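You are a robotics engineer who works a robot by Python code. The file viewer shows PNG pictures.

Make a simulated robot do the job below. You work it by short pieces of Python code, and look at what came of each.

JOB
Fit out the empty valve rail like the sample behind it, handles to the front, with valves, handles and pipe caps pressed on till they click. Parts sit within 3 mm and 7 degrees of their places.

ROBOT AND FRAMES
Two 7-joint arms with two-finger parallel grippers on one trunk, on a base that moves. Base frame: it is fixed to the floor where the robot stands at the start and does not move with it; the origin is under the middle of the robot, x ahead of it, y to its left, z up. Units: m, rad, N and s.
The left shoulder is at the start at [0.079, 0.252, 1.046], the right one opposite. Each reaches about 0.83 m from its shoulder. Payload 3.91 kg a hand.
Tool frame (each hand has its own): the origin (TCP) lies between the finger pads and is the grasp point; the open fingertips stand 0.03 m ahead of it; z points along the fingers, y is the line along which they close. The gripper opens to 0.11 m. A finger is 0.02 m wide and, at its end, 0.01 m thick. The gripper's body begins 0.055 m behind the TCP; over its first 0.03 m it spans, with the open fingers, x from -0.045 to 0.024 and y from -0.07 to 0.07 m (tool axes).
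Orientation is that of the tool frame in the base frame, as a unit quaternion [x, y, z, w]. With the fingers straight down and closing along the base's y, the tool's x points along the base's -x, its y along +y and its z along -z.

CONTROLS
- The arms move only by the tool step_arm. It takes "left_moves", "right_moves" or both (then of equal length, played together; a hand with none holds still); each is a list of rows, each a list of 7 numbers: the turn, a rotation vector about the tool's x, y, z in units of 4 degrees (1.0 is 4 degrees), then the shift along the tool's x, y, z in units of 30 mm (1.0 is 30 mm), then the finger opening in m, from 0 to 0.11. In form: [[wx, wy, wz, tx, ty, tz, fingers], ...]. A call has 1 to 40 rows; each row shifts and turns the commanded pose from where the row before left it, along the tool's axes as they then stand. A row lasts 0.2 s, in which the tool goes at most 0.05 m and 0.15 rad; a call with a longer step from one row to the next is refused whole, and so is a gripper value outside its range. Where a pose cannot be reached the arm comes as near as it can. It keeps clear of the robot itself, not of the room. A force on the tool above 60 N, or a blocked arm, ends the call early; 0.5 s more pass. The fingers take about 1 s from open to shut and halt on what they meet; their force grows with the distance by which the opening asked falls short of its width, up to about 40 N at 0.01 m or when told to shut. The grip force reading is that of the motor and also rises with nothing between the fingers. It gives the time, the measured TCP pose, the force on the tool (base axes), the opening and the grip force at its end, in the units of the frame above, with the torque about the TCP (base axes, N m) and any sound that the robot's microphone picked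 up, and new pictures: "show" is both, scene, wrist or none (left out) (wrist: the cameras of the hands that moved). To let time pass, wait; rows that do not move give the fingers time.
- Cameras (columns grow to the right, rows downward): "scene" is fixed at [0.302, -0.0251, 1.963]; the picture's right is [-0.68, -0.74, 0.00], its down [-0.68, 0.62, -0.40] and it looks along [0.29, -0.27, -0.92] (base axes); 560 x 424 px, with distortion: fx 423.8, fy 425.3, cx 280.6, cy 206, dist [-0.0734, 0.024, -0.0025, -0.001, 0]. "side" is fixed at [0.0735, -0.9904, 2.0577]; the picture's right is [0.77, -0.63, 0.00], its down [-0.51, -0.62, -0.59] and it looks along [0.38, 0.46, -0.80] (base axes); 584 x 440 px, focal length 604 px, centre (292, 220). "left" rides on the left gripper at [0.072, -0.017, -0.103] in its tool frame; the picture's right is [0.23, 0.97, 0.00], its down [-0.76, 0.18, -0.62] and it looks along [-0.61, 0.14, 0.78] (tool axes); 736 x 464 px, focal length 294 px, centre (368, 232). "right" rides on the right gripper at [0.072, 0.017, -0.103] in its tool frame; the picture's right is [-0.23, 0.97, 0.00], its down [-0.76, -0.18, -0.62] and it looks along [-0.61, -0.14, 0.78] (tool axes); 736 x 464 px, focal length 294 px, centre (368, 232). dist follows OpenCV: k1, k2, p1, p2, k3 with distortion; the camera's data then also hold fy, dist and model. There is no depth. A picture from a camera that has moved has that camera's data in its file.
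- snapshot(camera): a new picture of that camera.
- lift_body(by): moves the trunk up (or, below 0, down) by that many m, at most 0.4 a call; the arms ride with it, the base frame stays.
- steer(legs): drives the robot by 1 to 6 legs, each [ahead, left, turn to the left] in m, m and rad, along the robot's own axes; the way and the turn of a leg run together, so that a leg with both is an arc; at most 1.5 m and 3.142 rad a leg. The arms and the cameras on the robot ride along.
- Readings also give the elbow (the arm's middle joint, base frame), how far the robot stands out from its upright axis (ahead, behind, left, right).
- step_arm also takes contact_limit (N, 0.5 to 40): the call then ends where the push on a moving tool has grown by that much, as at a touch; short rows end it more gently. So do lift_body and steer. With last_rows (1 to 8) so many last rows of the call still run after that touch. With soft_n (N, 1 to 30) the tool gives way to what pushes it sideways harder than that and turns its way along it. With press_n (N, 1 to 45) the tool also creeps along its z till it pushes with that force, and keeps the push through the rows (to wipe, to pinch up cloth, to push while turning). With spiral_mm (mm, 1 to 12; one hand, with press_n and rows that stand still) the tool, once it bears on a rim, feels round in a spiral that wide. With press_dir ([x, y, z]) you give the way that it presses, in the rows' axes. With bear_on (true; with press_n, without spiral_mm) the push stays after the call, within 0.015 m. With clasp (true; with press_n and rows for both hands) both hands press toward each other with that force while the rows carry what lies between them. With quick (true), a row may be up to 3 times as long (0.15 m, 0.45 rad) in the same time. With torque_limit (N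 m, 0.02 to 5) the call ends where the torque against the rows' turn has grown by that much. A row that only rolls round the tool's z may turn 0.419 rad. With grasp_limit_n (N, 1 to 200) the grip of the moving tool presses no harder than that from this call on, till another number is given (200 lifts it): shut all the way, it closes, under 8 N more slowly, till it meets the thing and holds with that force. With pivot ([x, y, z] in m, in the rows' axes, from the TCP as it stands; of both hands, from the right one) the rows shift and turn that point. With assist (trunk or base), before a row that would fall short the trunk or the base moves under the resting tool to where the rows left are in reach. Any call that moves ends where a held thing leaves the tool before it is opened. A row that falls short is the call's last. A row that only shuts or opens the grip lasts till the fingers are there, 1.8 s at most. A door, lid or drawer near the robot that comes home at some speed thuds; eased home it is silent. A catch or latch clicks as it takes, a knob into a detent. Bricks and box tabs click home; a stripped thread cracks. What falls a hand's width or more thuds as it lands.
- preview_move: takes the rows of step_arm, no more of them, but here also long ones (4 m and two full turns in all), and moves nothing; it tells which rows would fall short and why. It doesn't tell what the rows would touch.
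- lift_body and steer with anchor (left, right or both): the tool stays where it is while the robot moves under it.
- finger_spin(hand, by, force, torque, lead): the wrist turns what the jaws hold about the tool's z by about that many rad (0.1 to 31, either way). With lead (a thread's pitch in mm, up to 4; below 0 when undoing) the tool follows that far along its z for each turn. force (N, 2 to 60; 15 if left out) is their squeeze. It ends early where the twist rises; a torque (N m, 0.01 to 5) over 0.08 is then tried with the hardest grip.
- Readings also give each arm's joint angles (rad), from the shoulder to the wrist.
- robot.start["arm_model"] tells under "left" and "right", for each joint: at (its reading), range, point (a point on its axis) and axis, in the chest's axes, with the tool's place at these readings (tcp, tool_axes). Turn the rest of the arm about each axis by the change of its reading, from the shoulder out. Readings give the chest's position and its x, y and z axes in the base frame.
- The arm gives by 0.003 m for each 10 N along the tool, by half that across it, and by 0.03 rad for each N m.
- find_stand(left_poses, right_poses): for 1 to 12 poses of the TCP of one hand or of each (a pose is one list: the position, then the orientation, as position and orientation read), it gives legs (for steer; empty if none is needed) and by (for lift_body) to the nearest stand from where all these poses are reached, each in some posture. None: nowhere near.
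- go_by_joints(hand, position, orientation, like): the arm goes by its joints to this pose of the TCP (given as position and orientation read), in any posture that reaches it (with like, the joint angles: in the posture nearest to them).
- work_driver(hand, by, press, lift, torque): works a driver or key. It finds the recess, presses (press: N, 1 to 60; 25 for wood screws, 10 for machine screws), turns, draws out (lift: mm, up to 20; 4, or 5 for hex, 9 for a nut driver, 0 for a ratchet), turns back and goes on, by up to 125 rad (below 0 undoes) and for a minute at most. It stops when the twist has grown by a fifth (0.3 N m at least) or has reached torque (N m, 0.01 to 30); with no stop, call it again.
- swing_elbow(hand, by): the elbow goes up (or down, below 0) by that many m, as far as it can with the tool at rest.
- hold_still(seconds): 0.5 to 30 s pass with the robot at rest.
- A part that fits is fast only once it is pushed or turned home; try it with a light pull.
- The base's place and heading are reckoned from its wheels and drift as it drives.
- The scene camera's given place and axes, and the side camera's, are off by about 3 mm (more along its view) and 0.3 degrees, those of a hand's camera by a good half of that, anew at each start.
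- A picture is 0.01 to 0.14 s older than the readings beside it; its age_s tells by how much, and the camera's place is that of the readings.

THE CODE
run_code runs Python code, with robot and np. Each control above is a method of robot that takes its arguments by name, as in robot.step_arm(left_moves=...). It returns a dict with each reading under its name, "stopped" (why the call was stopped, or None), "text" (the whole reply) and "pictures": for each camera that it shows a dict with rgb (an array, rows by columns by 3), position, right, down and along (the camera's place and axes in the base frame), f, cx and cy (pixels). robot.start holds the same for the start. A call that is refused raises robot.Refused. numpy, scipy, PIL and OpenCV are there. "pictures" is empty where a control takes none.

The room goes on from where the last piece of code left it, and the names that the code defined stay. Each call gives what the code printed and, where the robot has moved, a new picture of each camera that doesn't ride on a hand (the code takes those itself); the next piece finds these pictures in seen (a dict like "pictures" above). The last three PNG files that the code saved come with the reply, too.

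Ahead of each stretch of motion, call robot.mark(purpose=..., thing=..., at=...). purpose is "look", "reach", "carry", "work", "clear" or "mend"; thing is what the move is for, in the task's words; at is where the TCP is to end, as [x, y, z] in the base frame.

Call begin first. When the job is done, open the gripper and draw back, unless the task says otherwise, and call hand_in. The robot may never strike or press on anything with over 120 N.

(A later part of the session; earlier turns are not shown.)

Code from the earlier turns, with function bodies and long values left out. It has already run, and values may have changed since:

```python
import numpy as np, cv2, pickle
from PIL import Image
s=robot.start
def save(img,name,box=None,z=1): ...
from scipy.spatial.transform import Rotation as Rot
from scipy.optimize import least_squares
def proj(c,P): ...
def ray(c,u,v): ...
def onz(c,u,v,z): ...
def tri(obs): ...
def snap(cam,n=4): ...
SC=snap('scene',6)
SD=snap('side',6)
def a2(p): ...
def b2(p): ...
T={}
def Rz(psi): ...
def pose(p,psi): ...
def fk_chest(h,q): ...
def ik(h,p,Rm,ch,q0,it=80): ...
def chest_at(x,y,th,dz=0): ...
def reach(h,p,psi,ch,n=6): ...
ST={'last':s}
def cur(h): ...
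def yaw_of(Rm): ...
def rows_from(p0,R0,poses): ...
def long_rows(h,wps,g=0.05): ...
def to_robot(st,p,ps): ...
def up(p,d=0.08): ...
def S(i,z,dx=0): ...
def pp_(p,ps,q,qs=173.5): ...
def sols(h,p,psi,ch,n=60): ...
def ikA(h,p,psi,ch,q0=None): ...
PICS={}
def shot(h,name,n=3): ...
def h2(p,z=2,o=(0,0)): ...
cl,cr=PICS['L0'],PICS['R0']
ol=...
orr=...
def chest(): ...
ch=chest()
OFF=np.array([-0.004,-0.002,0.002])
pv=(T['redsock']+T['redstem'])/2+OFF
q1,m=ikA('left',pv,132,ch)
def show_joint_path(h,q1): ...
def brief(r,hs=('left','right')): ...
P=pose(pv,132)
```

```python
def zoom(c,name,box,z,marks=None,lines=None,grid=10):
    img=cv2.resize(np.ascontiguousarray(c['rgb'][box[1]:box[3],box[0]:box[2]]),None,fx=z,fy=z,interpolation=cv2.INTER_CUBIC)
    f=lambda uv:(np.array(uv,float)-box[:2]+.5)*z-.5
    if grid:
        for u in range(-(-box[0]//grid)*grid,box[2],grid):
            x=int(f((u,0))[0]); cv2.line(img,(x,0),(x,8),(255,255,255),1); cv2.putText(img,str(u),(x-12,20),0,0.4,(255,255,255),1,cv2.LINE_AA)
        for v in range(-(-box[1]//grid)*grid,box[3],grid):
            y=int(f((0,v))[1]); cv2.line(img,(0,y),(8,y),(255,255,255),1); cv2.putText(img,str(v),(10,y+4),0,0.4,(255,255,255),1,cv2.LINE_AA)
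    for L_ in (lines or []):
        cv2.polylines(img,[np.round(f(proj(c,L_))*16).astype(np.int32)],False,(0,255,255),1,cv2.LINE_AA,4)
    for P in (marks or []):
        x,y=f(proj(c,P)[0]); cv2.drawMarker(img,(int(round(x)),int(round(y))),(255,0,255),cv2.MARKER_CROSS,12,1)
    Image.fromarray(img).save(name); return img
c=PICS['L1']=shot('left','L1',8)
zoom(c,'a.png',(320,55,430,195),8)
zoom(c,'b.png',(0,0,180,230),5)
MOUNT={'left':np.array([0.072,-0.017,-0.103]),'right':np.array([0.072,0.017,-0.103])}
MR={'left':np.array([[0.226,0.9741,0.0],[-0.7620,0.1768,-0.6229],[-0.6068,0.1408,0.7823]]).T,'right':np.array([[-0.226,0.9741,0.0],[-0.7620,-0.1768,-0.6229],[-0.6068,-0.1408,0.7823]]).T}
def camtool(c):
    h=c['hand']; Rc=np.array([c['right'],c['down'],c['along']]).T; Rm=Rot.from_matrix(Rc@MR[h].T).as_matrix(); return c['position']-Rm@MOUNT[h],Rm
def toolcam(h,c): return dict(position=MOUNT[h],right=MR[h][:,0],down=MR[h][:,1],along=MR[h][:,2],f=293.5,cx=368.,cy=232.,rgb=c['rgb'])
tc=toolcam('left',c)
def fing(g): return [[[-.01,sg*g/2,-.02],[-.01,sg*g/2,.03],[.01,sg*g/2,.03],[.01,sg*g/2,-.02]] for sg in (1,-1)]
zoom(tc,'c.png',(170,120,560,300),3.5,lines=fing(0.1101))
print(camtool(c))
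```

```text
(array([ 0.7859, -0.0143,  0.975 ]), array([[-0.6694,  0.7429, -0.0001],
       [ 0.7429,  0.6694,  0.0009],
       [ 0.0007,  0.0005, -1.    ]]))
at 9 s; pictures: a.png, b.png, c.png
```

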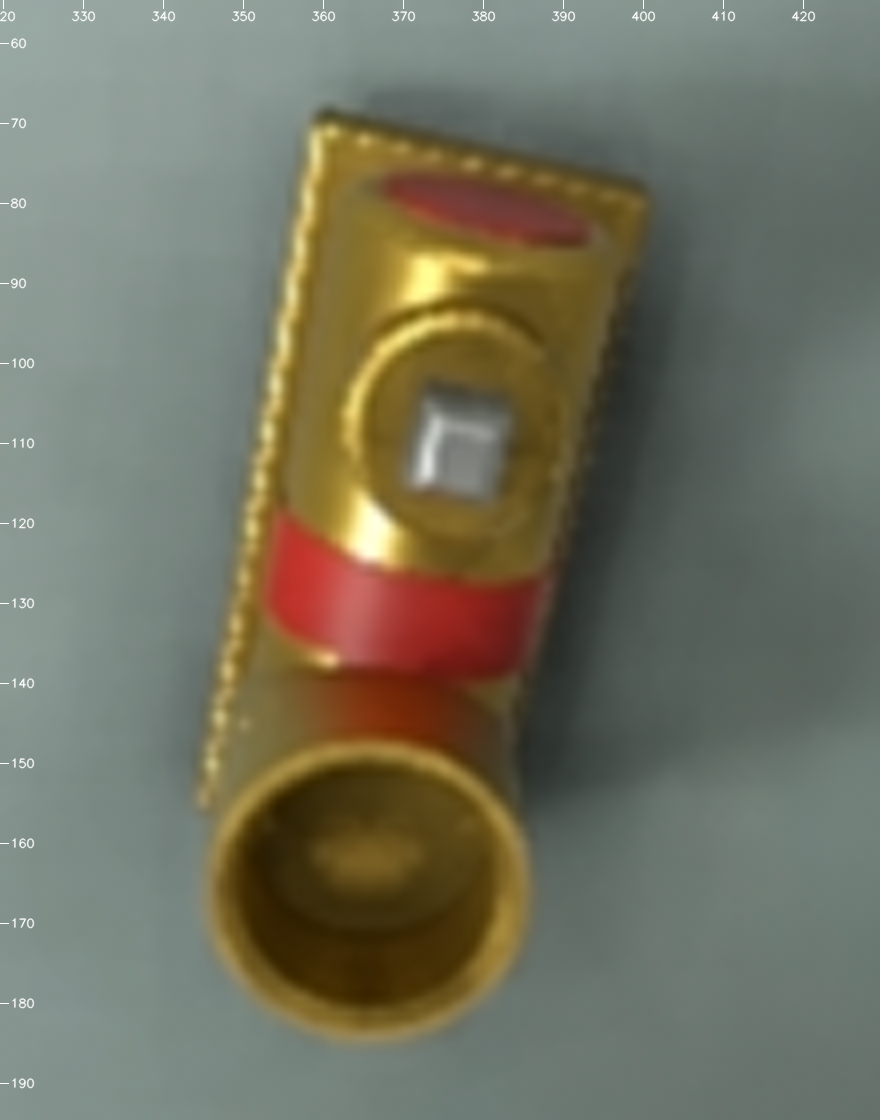

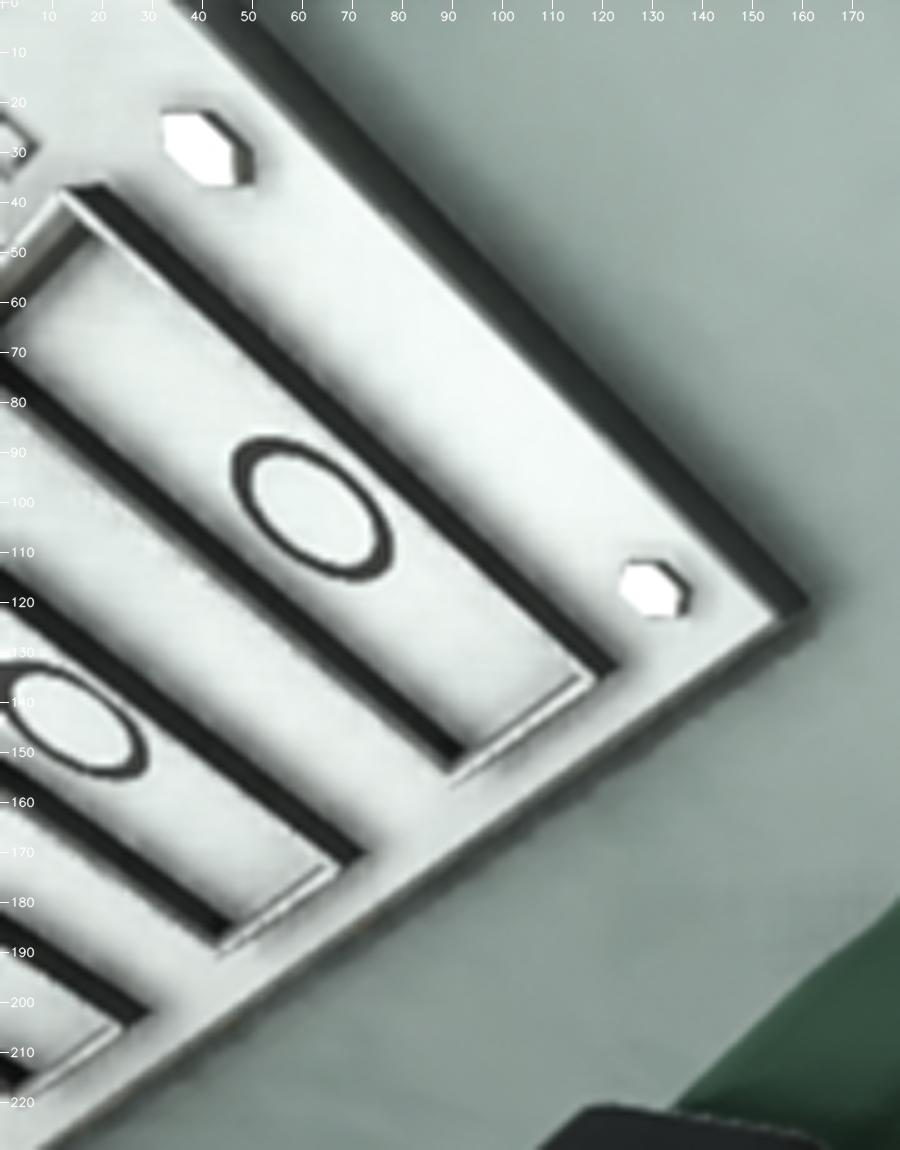

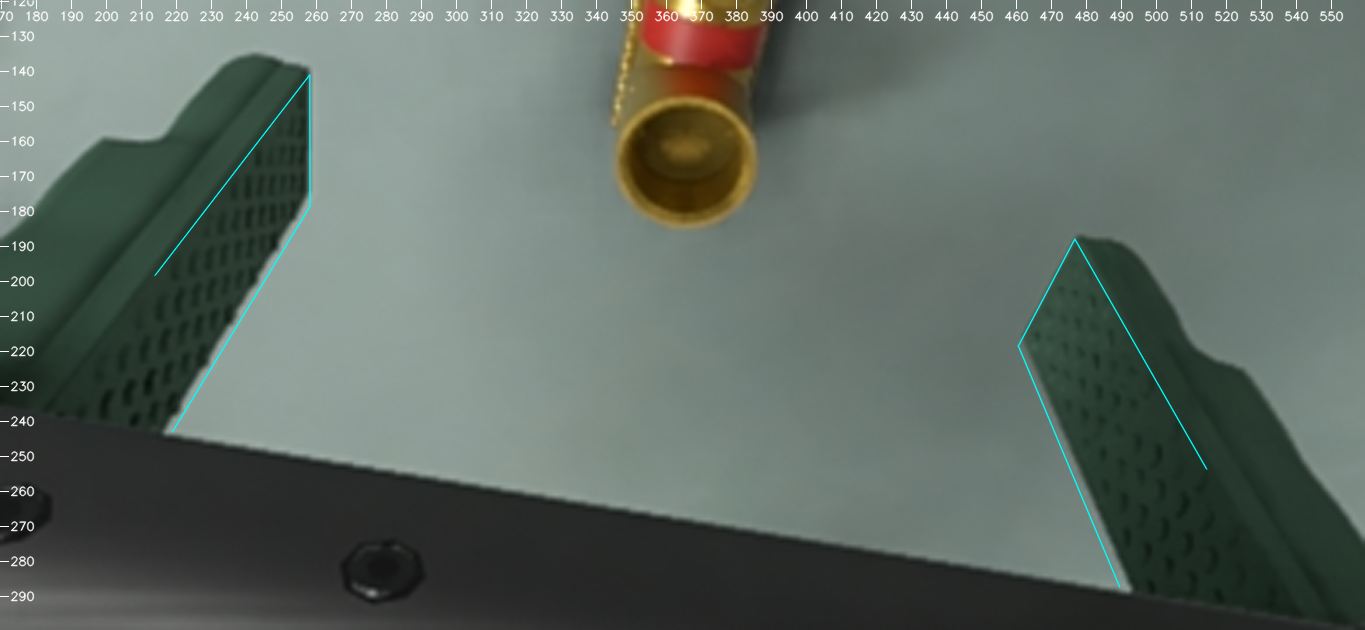

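```python
c=PICS['L1']; cl=PICS['L0']
for k,a,b in [('s1',(62.3,101.7),h2((914,322))),('s2',(14.5,143.5),h2((836,304))),('capB2',h2((1173,163)),h2((1139,531))),('cap1',h2((90,537)),h2((873,419))),('screwBL',(130,117.6),h2((937,364))),('screwFL',(39.5,29),h2((969,298))),('plateBLtop',(155,123),h2((946,378)))]:
    print(k,*tri([(c,*a),(cl,*b)]))
for z in (0.850,0.853,0.856):
    a=onz(c,62.3,101.7,z);b=onz(c,14.5,143.5,z); print(z,a,b,np.linalg.norm(a-b))
    a=onz(cl,*h2((914,322)),z);b=onz(cl,*h2((587,245)),z); print('   L0',a,b,np.linalg.norm(a-b)/4,np.degrees(np.arctan2(*(a-b)[1::-1])))
p0,R0=camtool(c)
for k,uv,z in [('FL',(358.8,70.5),.854),('FR',(400.8,79.5),.854),('BL',(344.3,156),.854),('stem',(377,112),.884),('boss',(377,107.5),.877),('sock',(365.8,166),.896),('sockL',(345.5,166),.896),('sockR',(386.2,166),.896),('sockin',(349.2,166),.896),('bandL',(352.8,130),.865),('bandR',(387,133),.865),('stemL',(371,110),.882),('stemR',(383.5,111.5),.882)]:
    P=onz(c,*uv,z); print(k,P,R0.T@(P-p0)*1000)
```

```text
s1 [ 0.6474 -0.1839  0.8561] [array([-0.1, -0.3]), array([-0.1,  0.1])]
s2 [ 0.6401 -0.2493  0.8555] [array([0.3, 0.3]), array([ 0.1, -0.1])]
capB2 [0.8476 0.1255 0.8555] [array([-0. , -0.1]), array([-0.,  0.])]
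cap1 [ 0.7063 -0.2217  0.9363] [array([ -9.2, -18.4]), array([-3.5,  7.9])]
screwBL [ 0.6812 -0.1537  0.8578] [array([-0.2, -0.5]), array([-0.1,  0.2])]
screwFL [ 0.6214 -0.1477  0.8575] [array([0.7, 1.2]), array([ 0.3, -0.3])]
plateBLtop [ 0.6935 -0.1418  0.8582] [array([-0.4, -1.1]), array([-0.3,  0.4])]
0.85 [ 0.6455 -0.1898  0.85  ] [ 0.6378 -0.256   0.85  ] 0.06661425458965267
   L0 [ 0.6498 -0.1815  0.85  ] [ 0.62  -0.444  0.85 ] 0.06603652114116319 83.51941758173264
0.853 [ 0.6465 -0.1869  0.853 ] [ 0.6389 -0.2522  0.853 ] 0.0657377512397888
   L0 [ 0.6485 -0.1826  0.853 ] [ 0.6189 -0.4433  0.853 ] 0.06559302536452677 83.51941758173264
0.856 [ 0.6475 -0.1841  0.856 ] [ 0.6401 -0.2485  0.856 ] 0.06486124788992494
   L0 [ 0.6473 -0.1838  0.856 ] [ 0.6179 -0.4427  0.856 ] 0.06514952958789033 83.51941758173263
FL [0.7529 0.0008 0.854 ] [ 33.2666 -14.4259 120.9752]
FR [0.774  0.0214 0.854 ] [ 34.4123  14.9467 120.9914]
BL [ 0.7959 -0.0449  0.854 ] [-29.5081 -13.1276 120.9334]
stem [0.7749 0.0001 0.884 ] [18.0714  1.3934 90.9732]
boss [0.7743 0.0007 0.877 ] [18.8788  1.3627 97.9737]
sock [ 0.7965 -0.0238  0.896 ] [-14.2319   1.4824  78.9514]
sockL [ 0.7887 -0.035   0.896 ] [-17.3109 -11.8075  78.9423]
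sockR [ 0.8044 -0.0126  0.896 ] [-11.1373  14.8391  78.9605]
sockin [ 0.7902 -0.033   0.896 ] [-16.7497  -9.3853  78.9439]
bandL [ 0.7801 -0.024   0.865 ] [ -3.4079 -10.8461 109.9522]
bandR [ 0.7962 -0.0048  0.865 ] [  0.0827  13.9382 109.9676]
stemL [ 0.7721 -0.0026  0.882 ] [17.8458 -2.4674 92.971 ]
stemR [0.7775 0.0034 0.882 ] [18.7603  5.58   92.9759]
at 9 s; pictures: none, as the robot has not moved
```

```python
def vert(c,uv_top,uv_bot,z_top=None,z_bot=None):
    P=onz(c,*(uv_top if z_top else uv_bot),z_top or z_bot); o=uv_bot if z_top else uv_top
    f=lambda z:proj(c,[P[0],P[1],z[0]])[0]-o
    r=least_squares(f,[P[2]]); return P,r.x[0],r.fun
print('plate',vert(c,(154.7,123),(161.8,120.3),z_top=.856))
print('rim BL',vert(c,(118,135.8),(124,133.8),z_bot=.856))
print('rim FL',vert(c,(12,37),(20,36.3),z_bot=.856))
ux=np.array([np.cos(np.radians(-6.48)),np.sin(np.radians(-6.48)),0]); uy=np.array([-ux[1],ux[0],0])
S1=onz(c,62.3,101.7,.856)
for k,uv,z in [('outer BL bot',(124,133.8),.856),('outer FL bot',(20,36.3),.856),('outer BR top',(89.5,157),.861),('inner BL bot',(118,132),.856),('inner FL bot',(19,46.5),.856),('inner BRtop',(90,153.5),.861)]:
    d=onz(c,*uv,z)-S1; print(k,d@ux*1000,d@uy*1000)
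zoom(c,'a.png',(545,45,625,115),10)
zoom(cl,'b.png',(255,65,505,195),5.5)
print(tri([(c,365.8,166),(SC,*a2((367,662))),(SD,*b2((442,235)))]))
```

```text
plate (array([ 0.6937, -0.1442,  0.856 ]), np.float64(0.847270185969628), array([-0.625 , -1.0698]))
rim BL (array([ 0.6849, -0.171 ,  0.856 ]), np.float64(0.8622746744191286), array([0.5721, 1.0308]))
rim FL (array([ 0.6148, -0.1629,  0.856 ]), np.float64(0.8613577280788203), array([0.0194, 0.1782]))
outer BL bot 35.601526143223055 17.16921088266406
outer FL bot -34.95048142618759 17.30892494438846
outer BR top 34.73800151766257 -19.16460194411537
inner BL bot 32.55700190007436 14.448034348452262
inner FL bot -32.36566817252383 10.588029153515079
inner BRtop 33.19273033254512 -15.94345408478308
(array([ 0.8009, -0.0255,  0.8953]), [array([1.7, 5.7]), array([0.1, 0.4]), array([-0.8,  0.7])])
at 9 s; pictures: a.png, b.png
```

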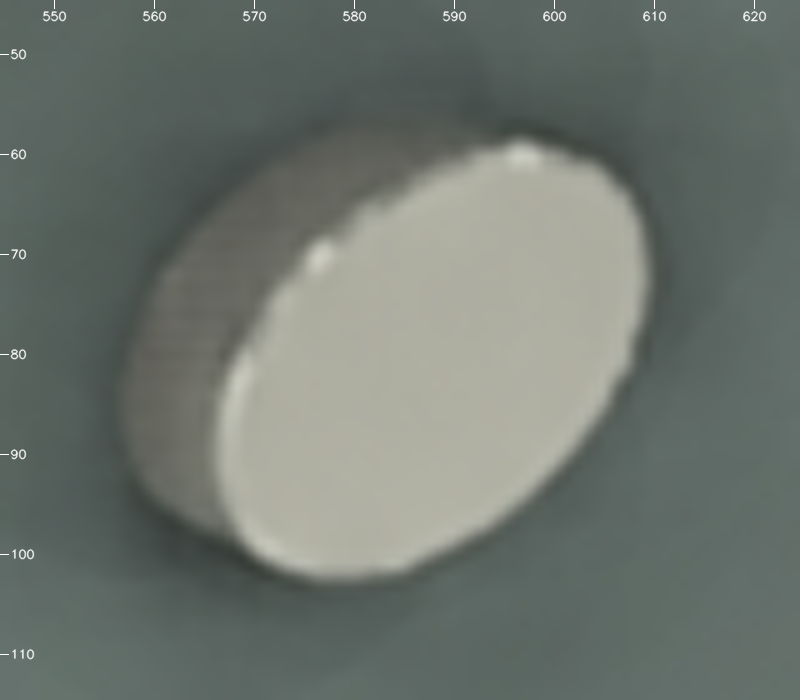

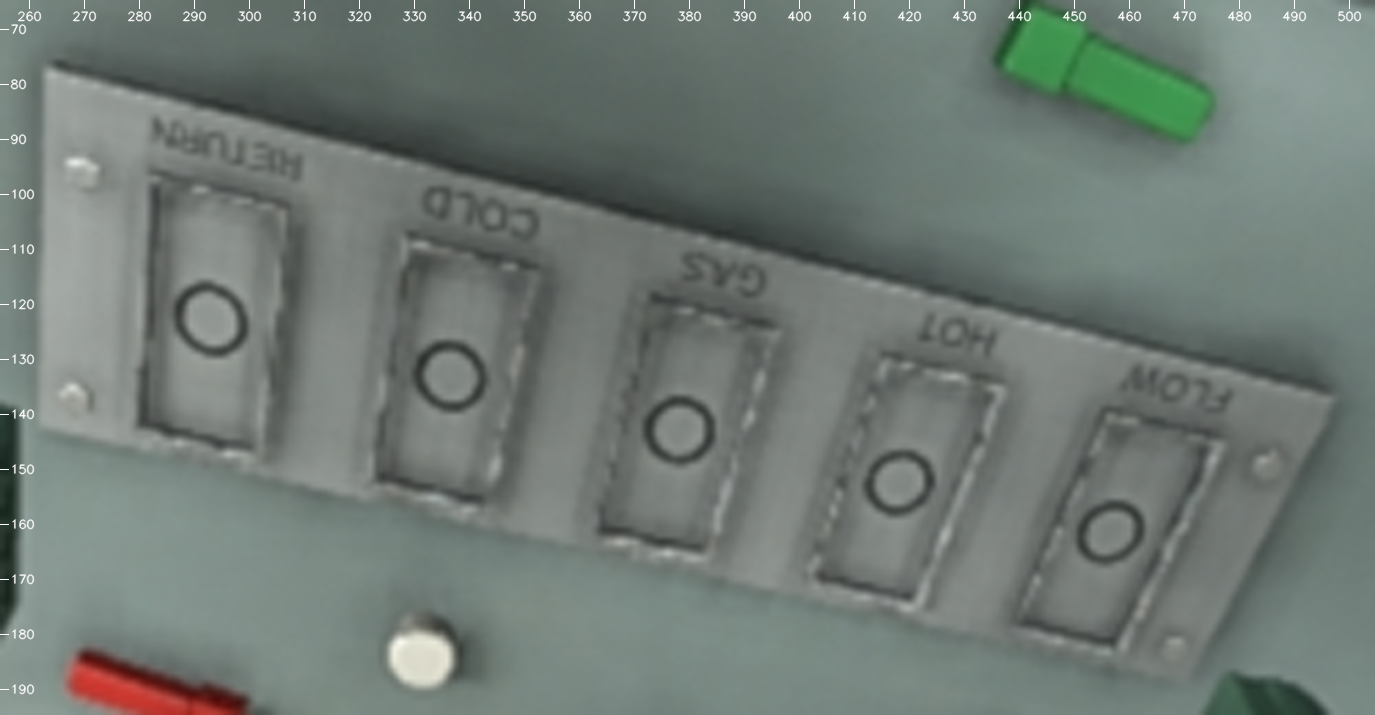

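```python
CMD={'left':(pv.copy(),Rz(132))}; GAP={'left':0.11,'right':0.11}
LOG=[]
def plan(h,wps,g=None,vmax=0.045,wmax=7.5,blend=0.03,start=None,nmin=1,gspan=(0,0.8)):
    """wps: list of (xyz, yaw). Rounded corners, eased speed. Returns list of (p,R,gap)."""
    p0,R0=start or CMD[h]; ps0=yaw_of(R0); tilt=Rot.from_matrix(Rz(ps0).T@R0).as_rotvec()
    K=vmax/wmax
    V=np.array([[*p0,ps0*K]]+[[*p,ps*K] for p,ps in wps],float)
    pts=[V[0]]
    for i in range(1,len(V)-1):
        a,b=V[i-1]-V[i],V[i+1]-V[i]; la,lb=np.linalg.norm(a),np.linalg.norm(b)
        if min(la,lb)<1e-6: continue
        A=V[i]+a/la*min(blend,la/2); B=V[i]+b/lb*min(blend,lb/2)
        pts+=[(1-t)**2*A+2*t*(1-t)*V[i]+t*t*B for t in np.linspace(0,1,9)]
    pts.append(V[-1]); pts=np.array(pts)
    d=np.diff(pts,axis=0); ds=np.maximum(np.linalg.norm(d[:,:3],axis=1),np.abs(d[:,3]))+1e-9; sc=np.r_[0,np.cumsum(ds)]
    n=nmin
    while True:
        w=np.minimum(1,np.minimum(np.arange(n)+1,n-np.arange(n))/3.0)
        if (w/w.sum()*sc[-1]).max()<=vmax: break
        n+=1
    ss=np.cumsum(w)/w.sum()*sc[-1]; g0=GAP[h]; g=g0 if g is None else g; out=[]
    for k,x in enumerate(ss):
        v=np.array([np.interp(x,sc,pts[:,j]) for j in range(4)]); f=(k+1)/n
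        out.append((v[:3],Rz(v[3]/K)@Rot.from_rotvec(tilt*(1-f)).as_matrix(),g0+(g-g0)*np.clip((f-gspan[0])/(gspan[1]-gspan[0]),0,1)))
    return out
def run(h,poses,check=True,quiet=False,**kw):
    rows=rows_from(*CMD[h],poses)
    if check:
        t=robot.preview_move(**{h+'_moves':rows})['text']
        if 'short' in t: print('PREVIEW:',t); raise RuntimeError('preview')
    r=robot.step_arm(**{h+'_moves':rows},**kw); ST['last']=r
    CMD[h]=(poses[-1][0].copy(),poses[-1][1].copy()); GAP[h]=poses[-1][2]
    if not quiet: brief(r,(h,))
    return r
def go(h,wps,g=None,**kw):
    pk={k:kw.pop(k) for k in list(kw) if k in('vmax','wmax','blend','nmin','gspan')}
    return run(h,plan(h,wps,g,**pk),**kw)
def look(h,name,n=4):
    c=shot(h,name,n); c['ctcp'],c['cR']=camtool(c); c['cmd']=CMD[h]
    print(' ',name,'cam-tcp',c['ctcp'],'yaw %.2f'%yaw_of(c['cR']),'| minus cmd (mm)',((c['ctcp']-CMD[h][0])*1000).round(1),'rot(deg)',np.degrees(Rot.from_matrix(CMD[h][1].T@c['cR']).as_rotvec()).round(2),'read-cam',((c['tcp']-c['ctcp'])*1000).round(1))
    return c
p0,R0=camtool(PICS['L1']); pv2=p0+R0@[0.002,0.0012,0]; pv2[2]=0.925
print(robot.preview_move(left_moves=rows_from(*CMD['left'],plan('left',[(pv2,133)],0.055)))['text'])
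r=go('left',[(pv2,133)],0.055,nmin=4)
c=look('left','L2',6); zoom(c,'a.png',(290,80,450,290),5.5)
```

```text
every row is in reach
  | left joints allow a turn about the tool's z of: [2.967, -2.967]
  left t 10.2 [0.7857, -0.013, 0.9253] yaw 132.87 F [-0.8, 0.1, -0.5] M [-0.04, 0.0, 0.02] gap 0.0551 0.1 q [2.374, 0.826, -1.693, 1.543, 1.719, -1.62, -0.003]
  L2 cam-tcp [ 0.7841 -0.0121  0.925 ] yaw 132.93 | minus cmd (mm) [-1.4 -0.   0. ] rot(deg) [-0.07  0.07  0.07] read-cam [ 1.6 -0.9  0.3]
at 10 s; pictures: scene, side, a.png
```

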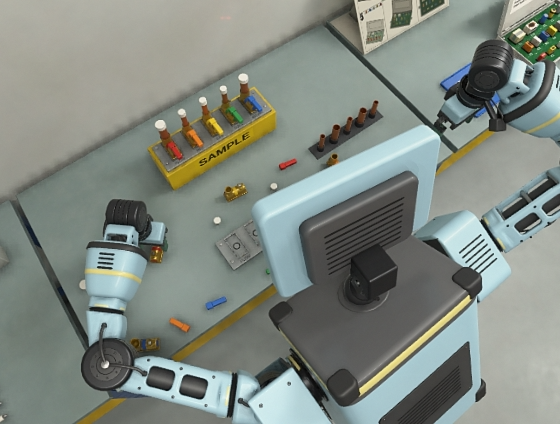

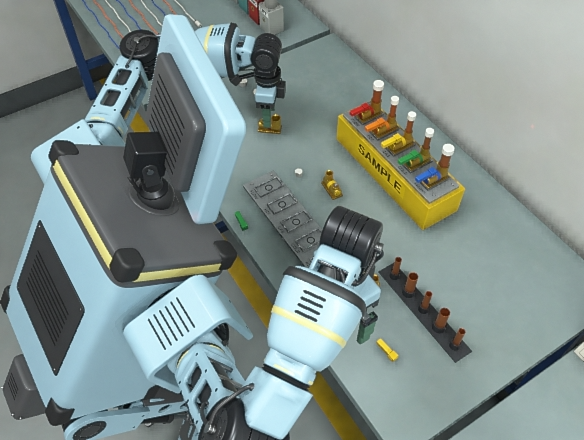

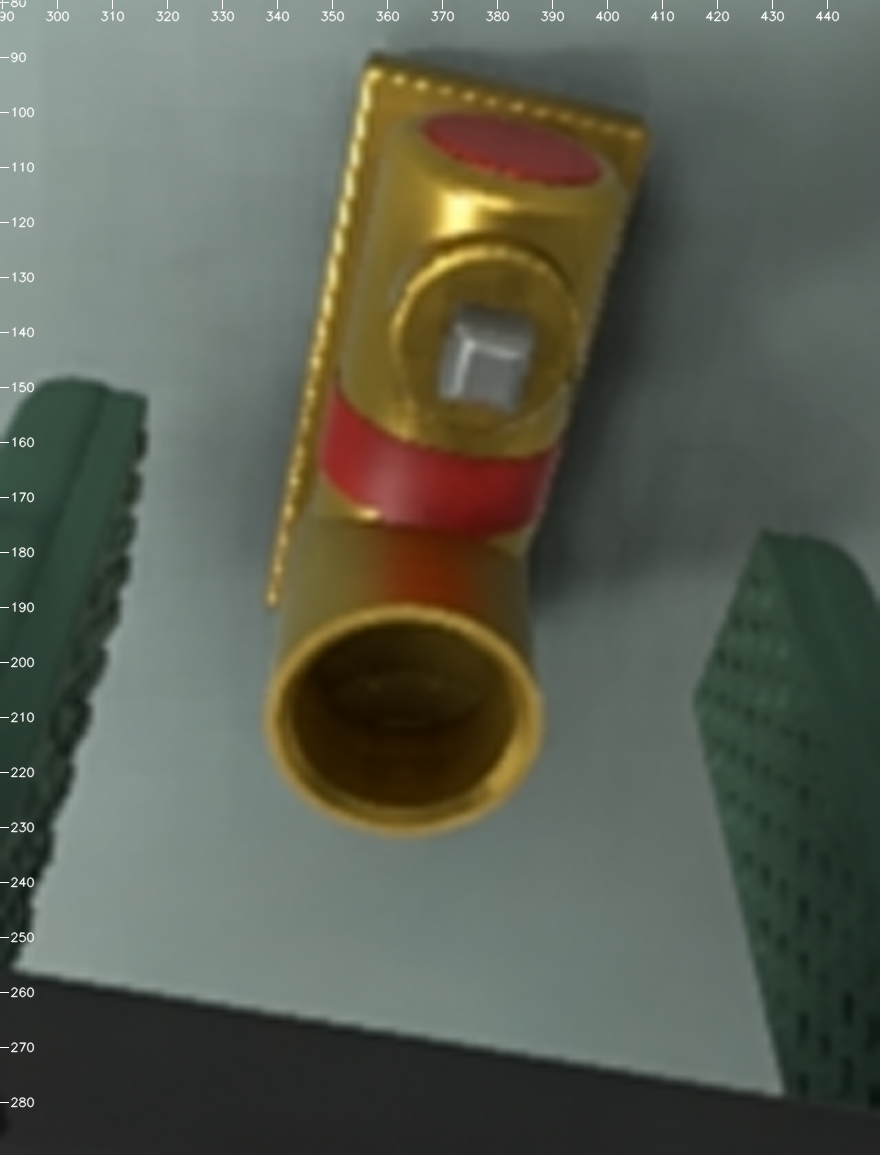

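```python
def mkcam(h,p,Rm,rgb=None,mount=None):
    Rc=Rm@MR[h]; return dict(position=p+Rm@MOUNT[h],right=Rc[:,0],down=Rc[:,1],along=Rc[:,2],f=293.5,cx=368.,cy=232.,rgb=rgb)
c2=PICS['L2']; c1=PICS['L1']
for nm,cc in [('cam',c2),('cmd',mkcam('left',*c2['cmd']))]:
    print(nm,[onz(cc,*uv,z)[:2] for uv,z in [((356.6,92),.852),((407.5,104.2),.852),((338.2,190),.852),((378.5,149),.884),((363.1,210.7),.896)]])
for nm,cc in [('cam1',c1),('cmd1',mkcam('left',pv,Rz(132)))]:
    print(nm,[onz(cc,*uv,z)[:2] for uv,z in [((358.8,70.5),.852),((400.8,79.5),.852),((344.3,156),.852),((377,112),.884),((365.8,166),.896)]])
zoom(PICS['L0'],'a.png',(605,125,715,245),9)
zoom(PICS['R0'],'b.png',(610,175,700,230),12)
```

```text
cam [array([0.7528, 0.0012]), array([0.7743, 0.0215]), array([ 0.7967, -0.0455]), array([ 0.7757, -0.0002]), array([ 0.796 , -0.0236])]
cmd [array([0.7542, 0.001 ]), array([0.7756, 0.0214]), array([ 0.7981, -0.0456]), array([ 0.777 , -0.0002]), array([ 0.7974, -0.0236])]
cam1 [array([0.7532, 0.0006]), array([0.7744, 0.0213]), array([ 0.7965, -0.0456]), array([0.7749, 0.0001]), array([ 0.7965, -0.0238])]
cmd1 [array([ 0.7536, -0.    ]), array([0.7748, 0.0207]), array([ 0.7969, -0.0462]), array([ 0.7753, -0.0005]), array([ 0.7969, -0.0245])]
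at 10 s; pictures: a.png, b.png
```

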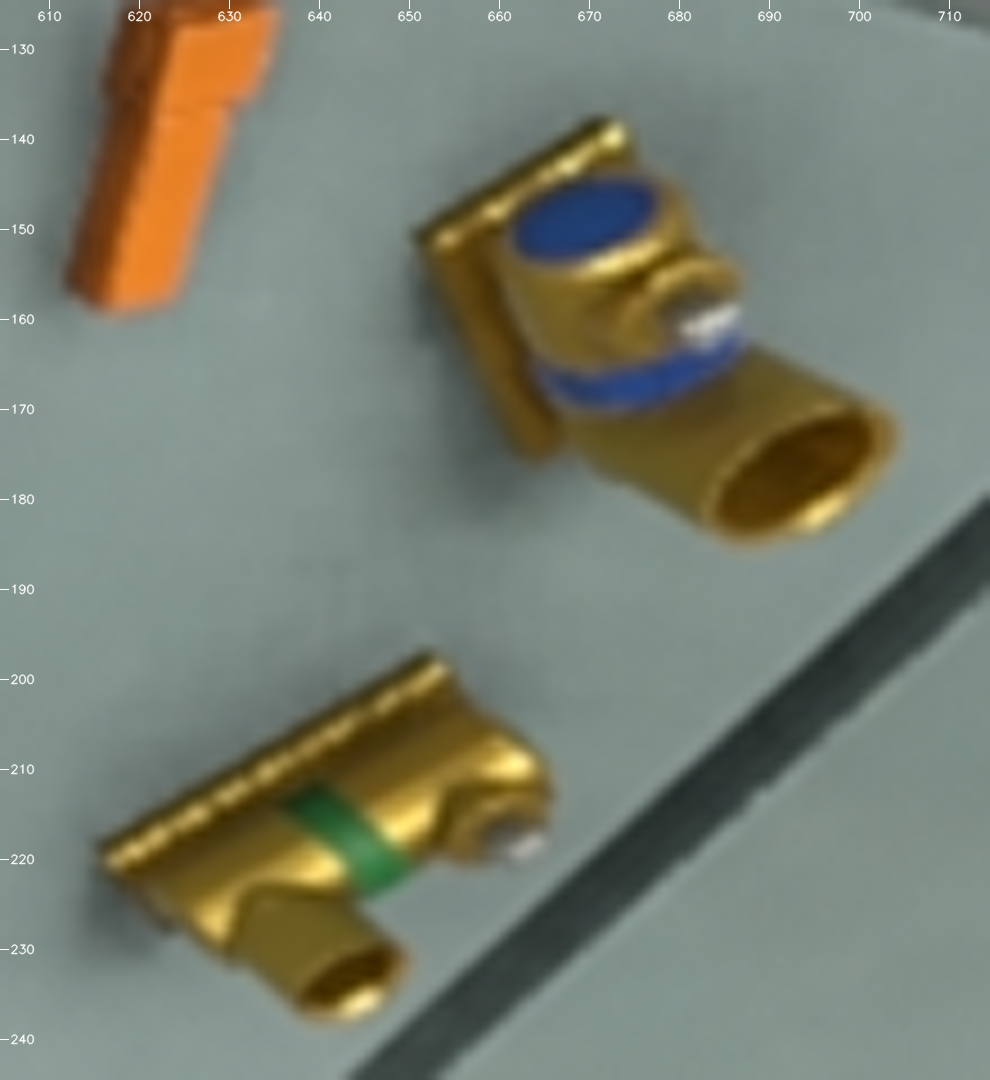

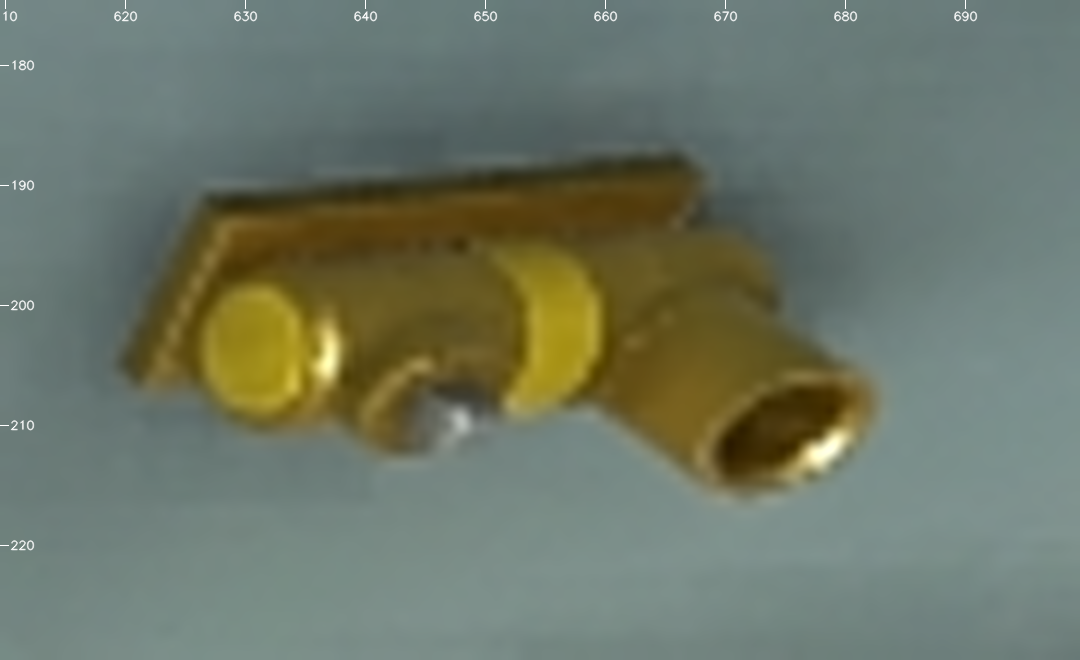

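```python
def vpts(d):
    L_,W,t,xs,zs,zb,xk,zk,xd,zd=d
    return dict(A=(L_/2,W/2,t),B=(L_/2,-W/2,t),C=(-L_/2,W/2,t),D=(-L_/2,-W/2,t),Ab=(L_/2,W/2,0),Bb=(L_/2,-W/2,0),Cb=(-L_/2,W/2,0),Db=(-L_/2,-W/2,0),stem=(xs,0,zs),boss=(xs,0,zb),sock=(xk,0,zk),disc=(xd,0,zd))
obs=[(PICS['L1'],dict(A=(358.8,70.5),B=(400.8,79.5),C=(344.3,156),stem=(377,112),sock=(365.8,166),boss=(376.3,107.5),disc=(380.3,80.8)),(0.786,-0.013,133)),
(PICS['L2'],dict(A=(356.6,92),B=(407.5,104.2),C=(338.2,190),stem=(378.5,149),sock=(363.1,210.7),boss=(378,141),disc=(382.7,106.7),Ab=(357.3,89.3),Bb=(406.5,101.3)),(0.786,-0.013,133)),
(PICS['L0'],dict(Ab=(651,150.5),Bb=(671.5,137.5),A=(653.5,152),B=(674.5,139.5),C=(665,176),disc=(669.3,149),boss=(681,158),stem=(684,160.5),sock=(693.5,177)),(0.6,0.155,235)),
(PICS['L0'],dict(A=(654.5,199),Ab=(652,196.7),C=(617,220.5),Cb=(615,218.5),boss=(660,216),stem=(662.5,218.7),sock=(643,233.3)),(0.71,0.18,142)),
(PICS['R0'],dict(B=(628.7,192.7),Bb=(626.3,190.7),D=(668.8,189.3),Db=(666.5,187.2),A=(621.8,206.8),Ab=(619.5,205),disc=(630.8,203.7),boss=(644.5,208.3),stem=(648,209.7),sock=(675.3,210.5)),(0.78,-0.28,259))]
def place(P,x,y,z,ps):
    return np.atleast_2d(np.array(P,float))@Rot.from_euler('z',ps,degrees=True).as_matrix().T+[x,y,z]
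def res(v):
    V=vpts(v[:10]/1000); out=[]
    for i,(cc,o,_) in enumerate(obs):
        x,y,ps=v[10+3*i:13+3*i]
        for k,uv in o.items(): out+=list(proj(cc,place(V[k],x,y,0.848,ps))[0]-uv)
    return out
r_=least_squares(res,np.r_[[64,30,4,17,36,30,-17,48,30,16],np.ravel([o[2] for o in obs])],x_scale='jac')
print('L W t xs zs zb xk zk xd zd',r_.x[:10].round(1)); print(r_.x[10:].reshape(-1,3)); print(np.std(r_.fun),np.round(r_.fun,1))
```

```text
L W t xs zs zb xk zk xd zd [ 63.3  29.2   5.9  16.9  39.7  31.7 -18.1  45.4  30.1  16.7]
[[  0.7852  -0.0117 133.3921]
 [  0.785   -0.0115 133.2715]
 [  0.6022   0.1553 233.811 ]
 [  0.7087   0.1807 146.812 ]
 [  0.78    -0.2823 257.8575]]
0.4159880845503091 [ 0.4 -0.6  0.   0.1  0.5  0.2 -0.4 -0.3 -0.3  0.3  0.   0.4 -0.1 -0.1  0.3  0.2  0.3  0.3  0.4  0.1 -0.5 -1.5 -0.   0.1 -0.5  0.3  0.1  0.1 -0.1
  0.3  0.2  0.3 -0.6 -0.1  0.1 -0.2 -0.2 -0.1  0.2 -0.8  0.1  0.5  0.3 -0.2 -0.9  0.5  0.6  0.4  0.4  0.1  0.  -0.6 -0.  -0.1 -0.1 -0.1 -0.2  0.1
 -0.5  0.4  0.6  0.4  0.3 -0.   0.2  0.2  0.2  0.4 -0.3 -0.3 -0.8  0.1  0.1  0.3  0.1  0.2 -0.2 -0.3  0.7 -0.8  0.8  0.5 -0.9 -0.5]
at 10 s; pictures: none, as the robot has not moved
```

```python
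def err(c): return c['ctcp']-c['cmd'][0]
def grip_pose(h,g): return [(CMD[h][0],CMD[h][1],g)]
tgt=np.array([0.785,-0.0115,0.8875])-err(PICS['L2'])
robot.mark(purpose='reach',thing='red valve',at=[0.785,-0.0115,0.8875])
ps=plan('left',[(tgt,133.3)],0.045,nmin=4); ps.append((ps[-1][0],ps[-1][1],0.0))
r=run('left',ps)
c=look('left','L3',6); zoom(c,'a.png',(290,100,450,300),5.5)
```

```text
| left joints allow a turn about the tool's z of: [2.967, -2.967]
  left t 12.1 [0.7856, -0.0104, 0.8867] yaw 133.48 F [-0.5, -0.2, -0.2] M [-0.05, 0.02, -0.02] gap 0.0231 39.5 q [2.321, 0.834, -1.73, 1.559, 1.686, -1.543, 0.005]
  L3 cam-tcp [ 0.7844 -0.0113  0.8871] yaw 133.38 | minus cmd (mm) [-1.9  0.2 -0.4] rot(deg) [-0.02  0.09 -0.08] read-cam [ 1.2  0.9 -0.4]
at 12 s; pictures: scene, side, a.png
```

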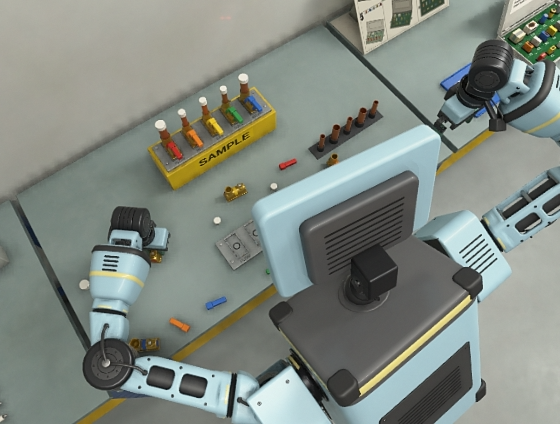

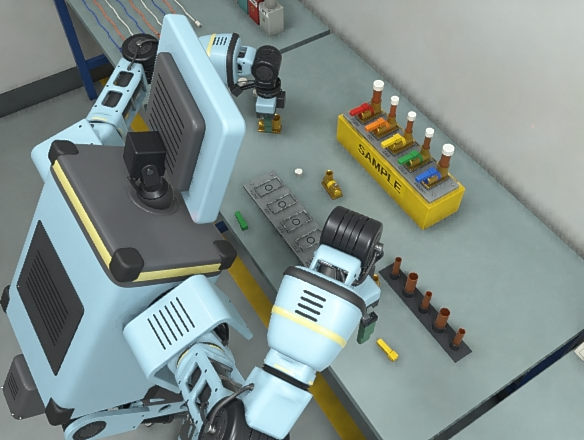

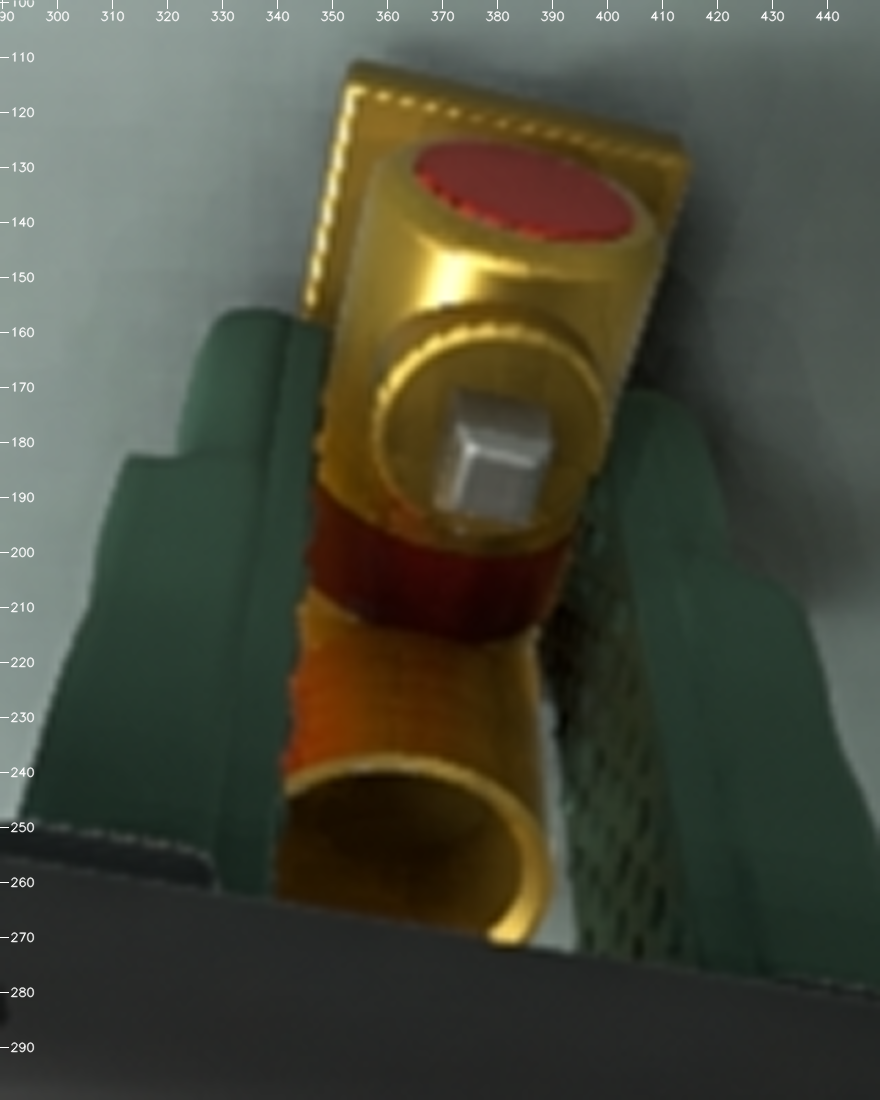

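```python
SL=[np.array([0.6474,-0.1839,0.856])-uy*0.065*i for i in range(5)]; PS=173.52
robot.mark(purpose='carry',thing='red valve',at=[0.6474,-0.1839,0.8955])
e=err(PICS['L3']); p=CMD['left'][0]
r=go('left',[(p+[0,0,0.045],133.3),(SL[0]-e+[0,0,0.0765],PS),(SL[0]-e+[0,0,0.060],PS)])
c=look('left','L4',6); save(c['rgb'],'a.png',None,2); zoom(c,'b.png',(290,70,450,270),5.5)
```

```text
| left joints allow a turn about the tool's z of: [4.363, -1.92]
  left t 14.3 [0.6497, -0.1848, 0.9151] yaw 173.58 F [0.6, -0.4, -3.1] M [0.01, 0.01, 0.0] gap 0.0231 40.3 q [2.414, 0.569, -1.695, 1.96, 1.784, -1.508, 1.365]
  L4 cam-tcp [ 0.6492 -0.1859  0.9166] yaw 173.75 | minus cmd (mm) [-0.1 -1.9  0.3] rot(deg) [-0.02 -0.01 -0.23] read-cam [ 0.5  1.1 -1.5]
at 14 s; pictures: scene, side, a.png, b.png
```

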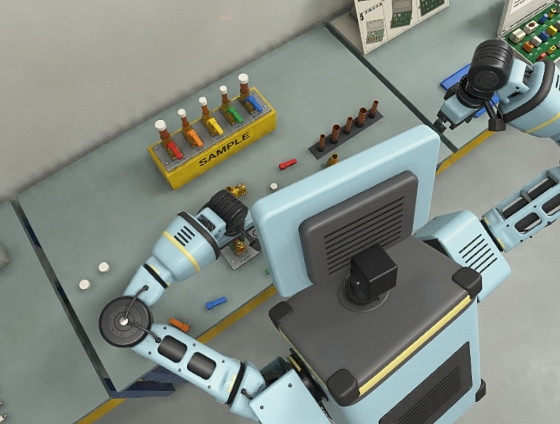

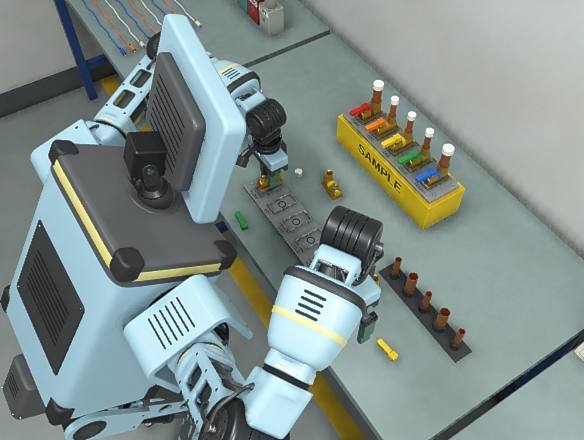

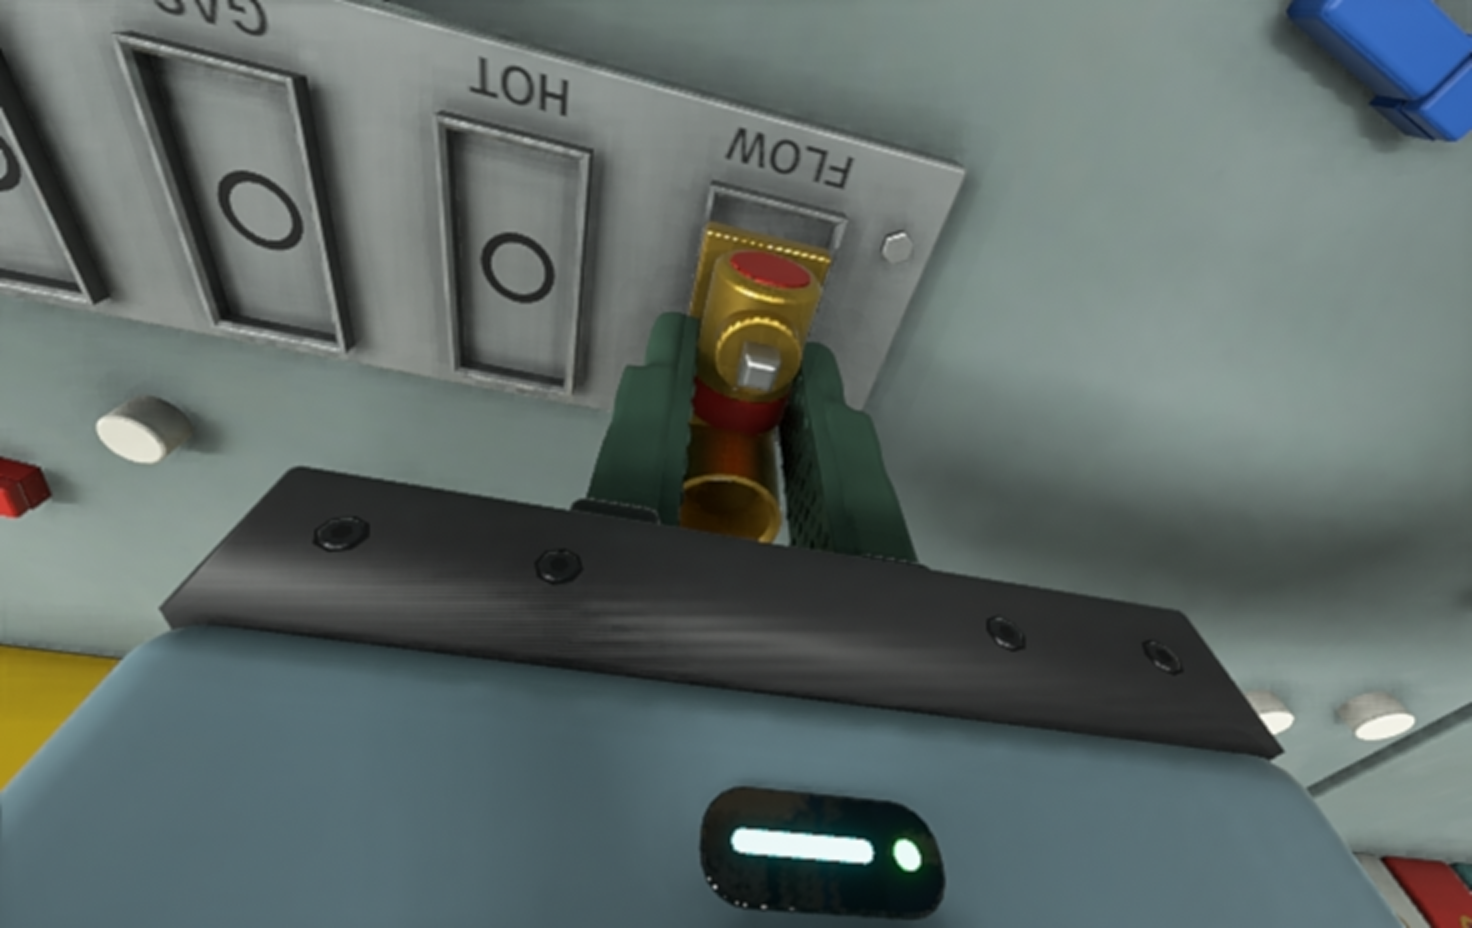

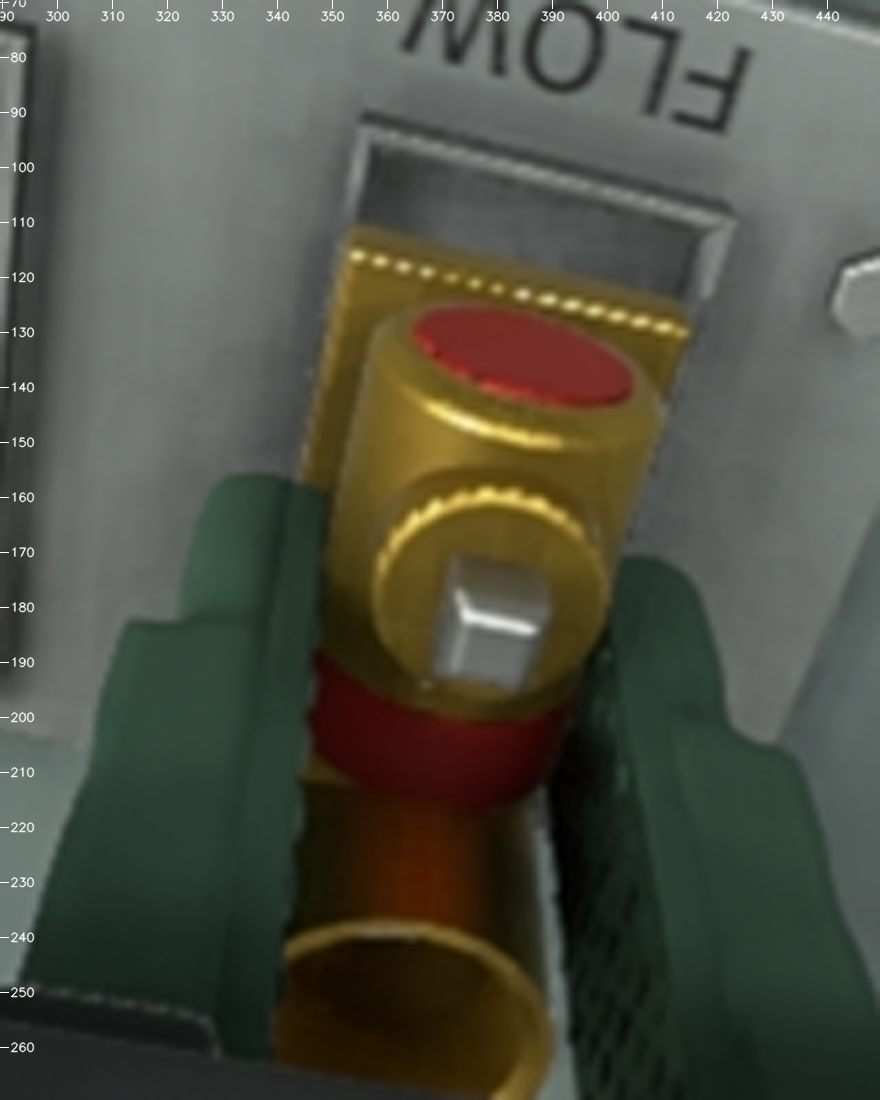

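```python
from scipy.ndimage import map_coordinates, gaussian_filter
from scipy.optimize import minimize
TH=np.linspace(0,2*np.pi,73)
def circ(P,r,th=TH): return np.array(P)+np.stack([r*np.cos(th),r*np.sin(th),0*th],1)
def samp(img,uv): return map_coordinates(img,[uv[:,1],uv[:,0]],order=1,mode='nearest')
def ringfit(c,P,r=0.0085,z=None):
    g=c['rgb'].astype(float).mean(2); z=P[2] if z is None else z; x=np.array([0,0,r*1000.])
    for sg in (2.5,0.8):
        gg=gaussian_filter(g,sg)
        f=lambda v:samp(gg,proj(c,circ([P[0]+v[0]/1000,P[1]+v[1]/1000,z],v[2]/1000 if sg<1 else r))).mean()
        x=minimize(f,x,method='Nelder-Mead',options=dict(initial_simplex=x+np.r_[np.zeros((1,3)),np.eye(3)*.7],xatol=.01)).x
        if sg>1: x[2]=r*1000
    return np.array([P[0]+x[0]/1000,P[1]+x[1]/1000,z]),x[2]
c=PICS['L4']
for z in (0.854,0.856,0.858):
    a,ra=ringfit(c,SL[1],z=z); b,rb=ringfit(c,SL[2],z=z); print(z,a,ra,b,rb,np.linalg.norm(a-b),np.degrees(np.arctan2(*(a-b)[1::-1])),'slot1',2*a-b)
for nm in ('L0','L1'):
    print(nm,[ringfit(PICS[nm],SL[i]) for i in range(5 if nm=='L0' else 2)])
def rect(P,a,b,dz=0,ps=None): 
    ps=PS if ps is None else ps
    return place([(a,b,dz),(a,-b,dz),(-a,-b,dz),(-a,b,dz),(a,b,dz)],*P,ps)
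a,_=ringfit(c,SL[1]); b,_=ringfit(c,SL[2])
ls=[]
for P in (a,b,2*a-b): ls+=[rect(P,.035,.018,.006),rect(P,.033,.016,.006)]
zoom(c,'a.png',(200,45,440,215),6,lines=ls)
zoom(c,'b.png',(200,45,320,215),7)
```

```text
0.854 [ 0.6433 -0.2496  0.854 ] 8.8029387468067 [ 0.6357 -0.3165  0.854 ] 8.84729128517577 0.06729821649651659 83.44942881810844 slot1 [ 0.651  -0.1828  0.854 ]
0.856 [ 0.6425 -0.249   0.856 ] 8.694285103780146 [ 0.6349 -0.315   0.856 ] 8.741683135332153 0.06648888704262353 83.44794608011993 slot1 [ 0.6501 -0.1829  0.856 ]
0.858 [ 0.6417 -0.2483  0.858 ] 8.58783272189766 [ 0.6342 -0.3136  0.858 ] 8.633181018514502 0.06567707134099814 83.44786188315591 slot1 [ 0.6492 -0.1831  0.858 ]
L0 [(array([ 0.6484, -0.1842,  0.856 ]), np.float64(8.473699114322734)), (array([ 0.6408, -0.2489,  0.856 ]), np.float64(8.53041466952161)), (array([ 0.6334, -0.3136,  0.856 ]), np.float64(8.546287676872627)), (array([ 0.6259, -0.3785,  0.856 ]), np.float64(8.55234179745863)), (array([ 0.6185, -0.4434,  0.856 ]), np.float64(8.53966709861475))]
L1 [(array([ 0.6475, -0.1842,  0.856 ]), np.float64(8.573551653405309)), (array([ 0.6398, -0.2494,  0.856 ]), np.float64(8.597871894354721))]
at 14 s; pictures: a.png, b.png
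```

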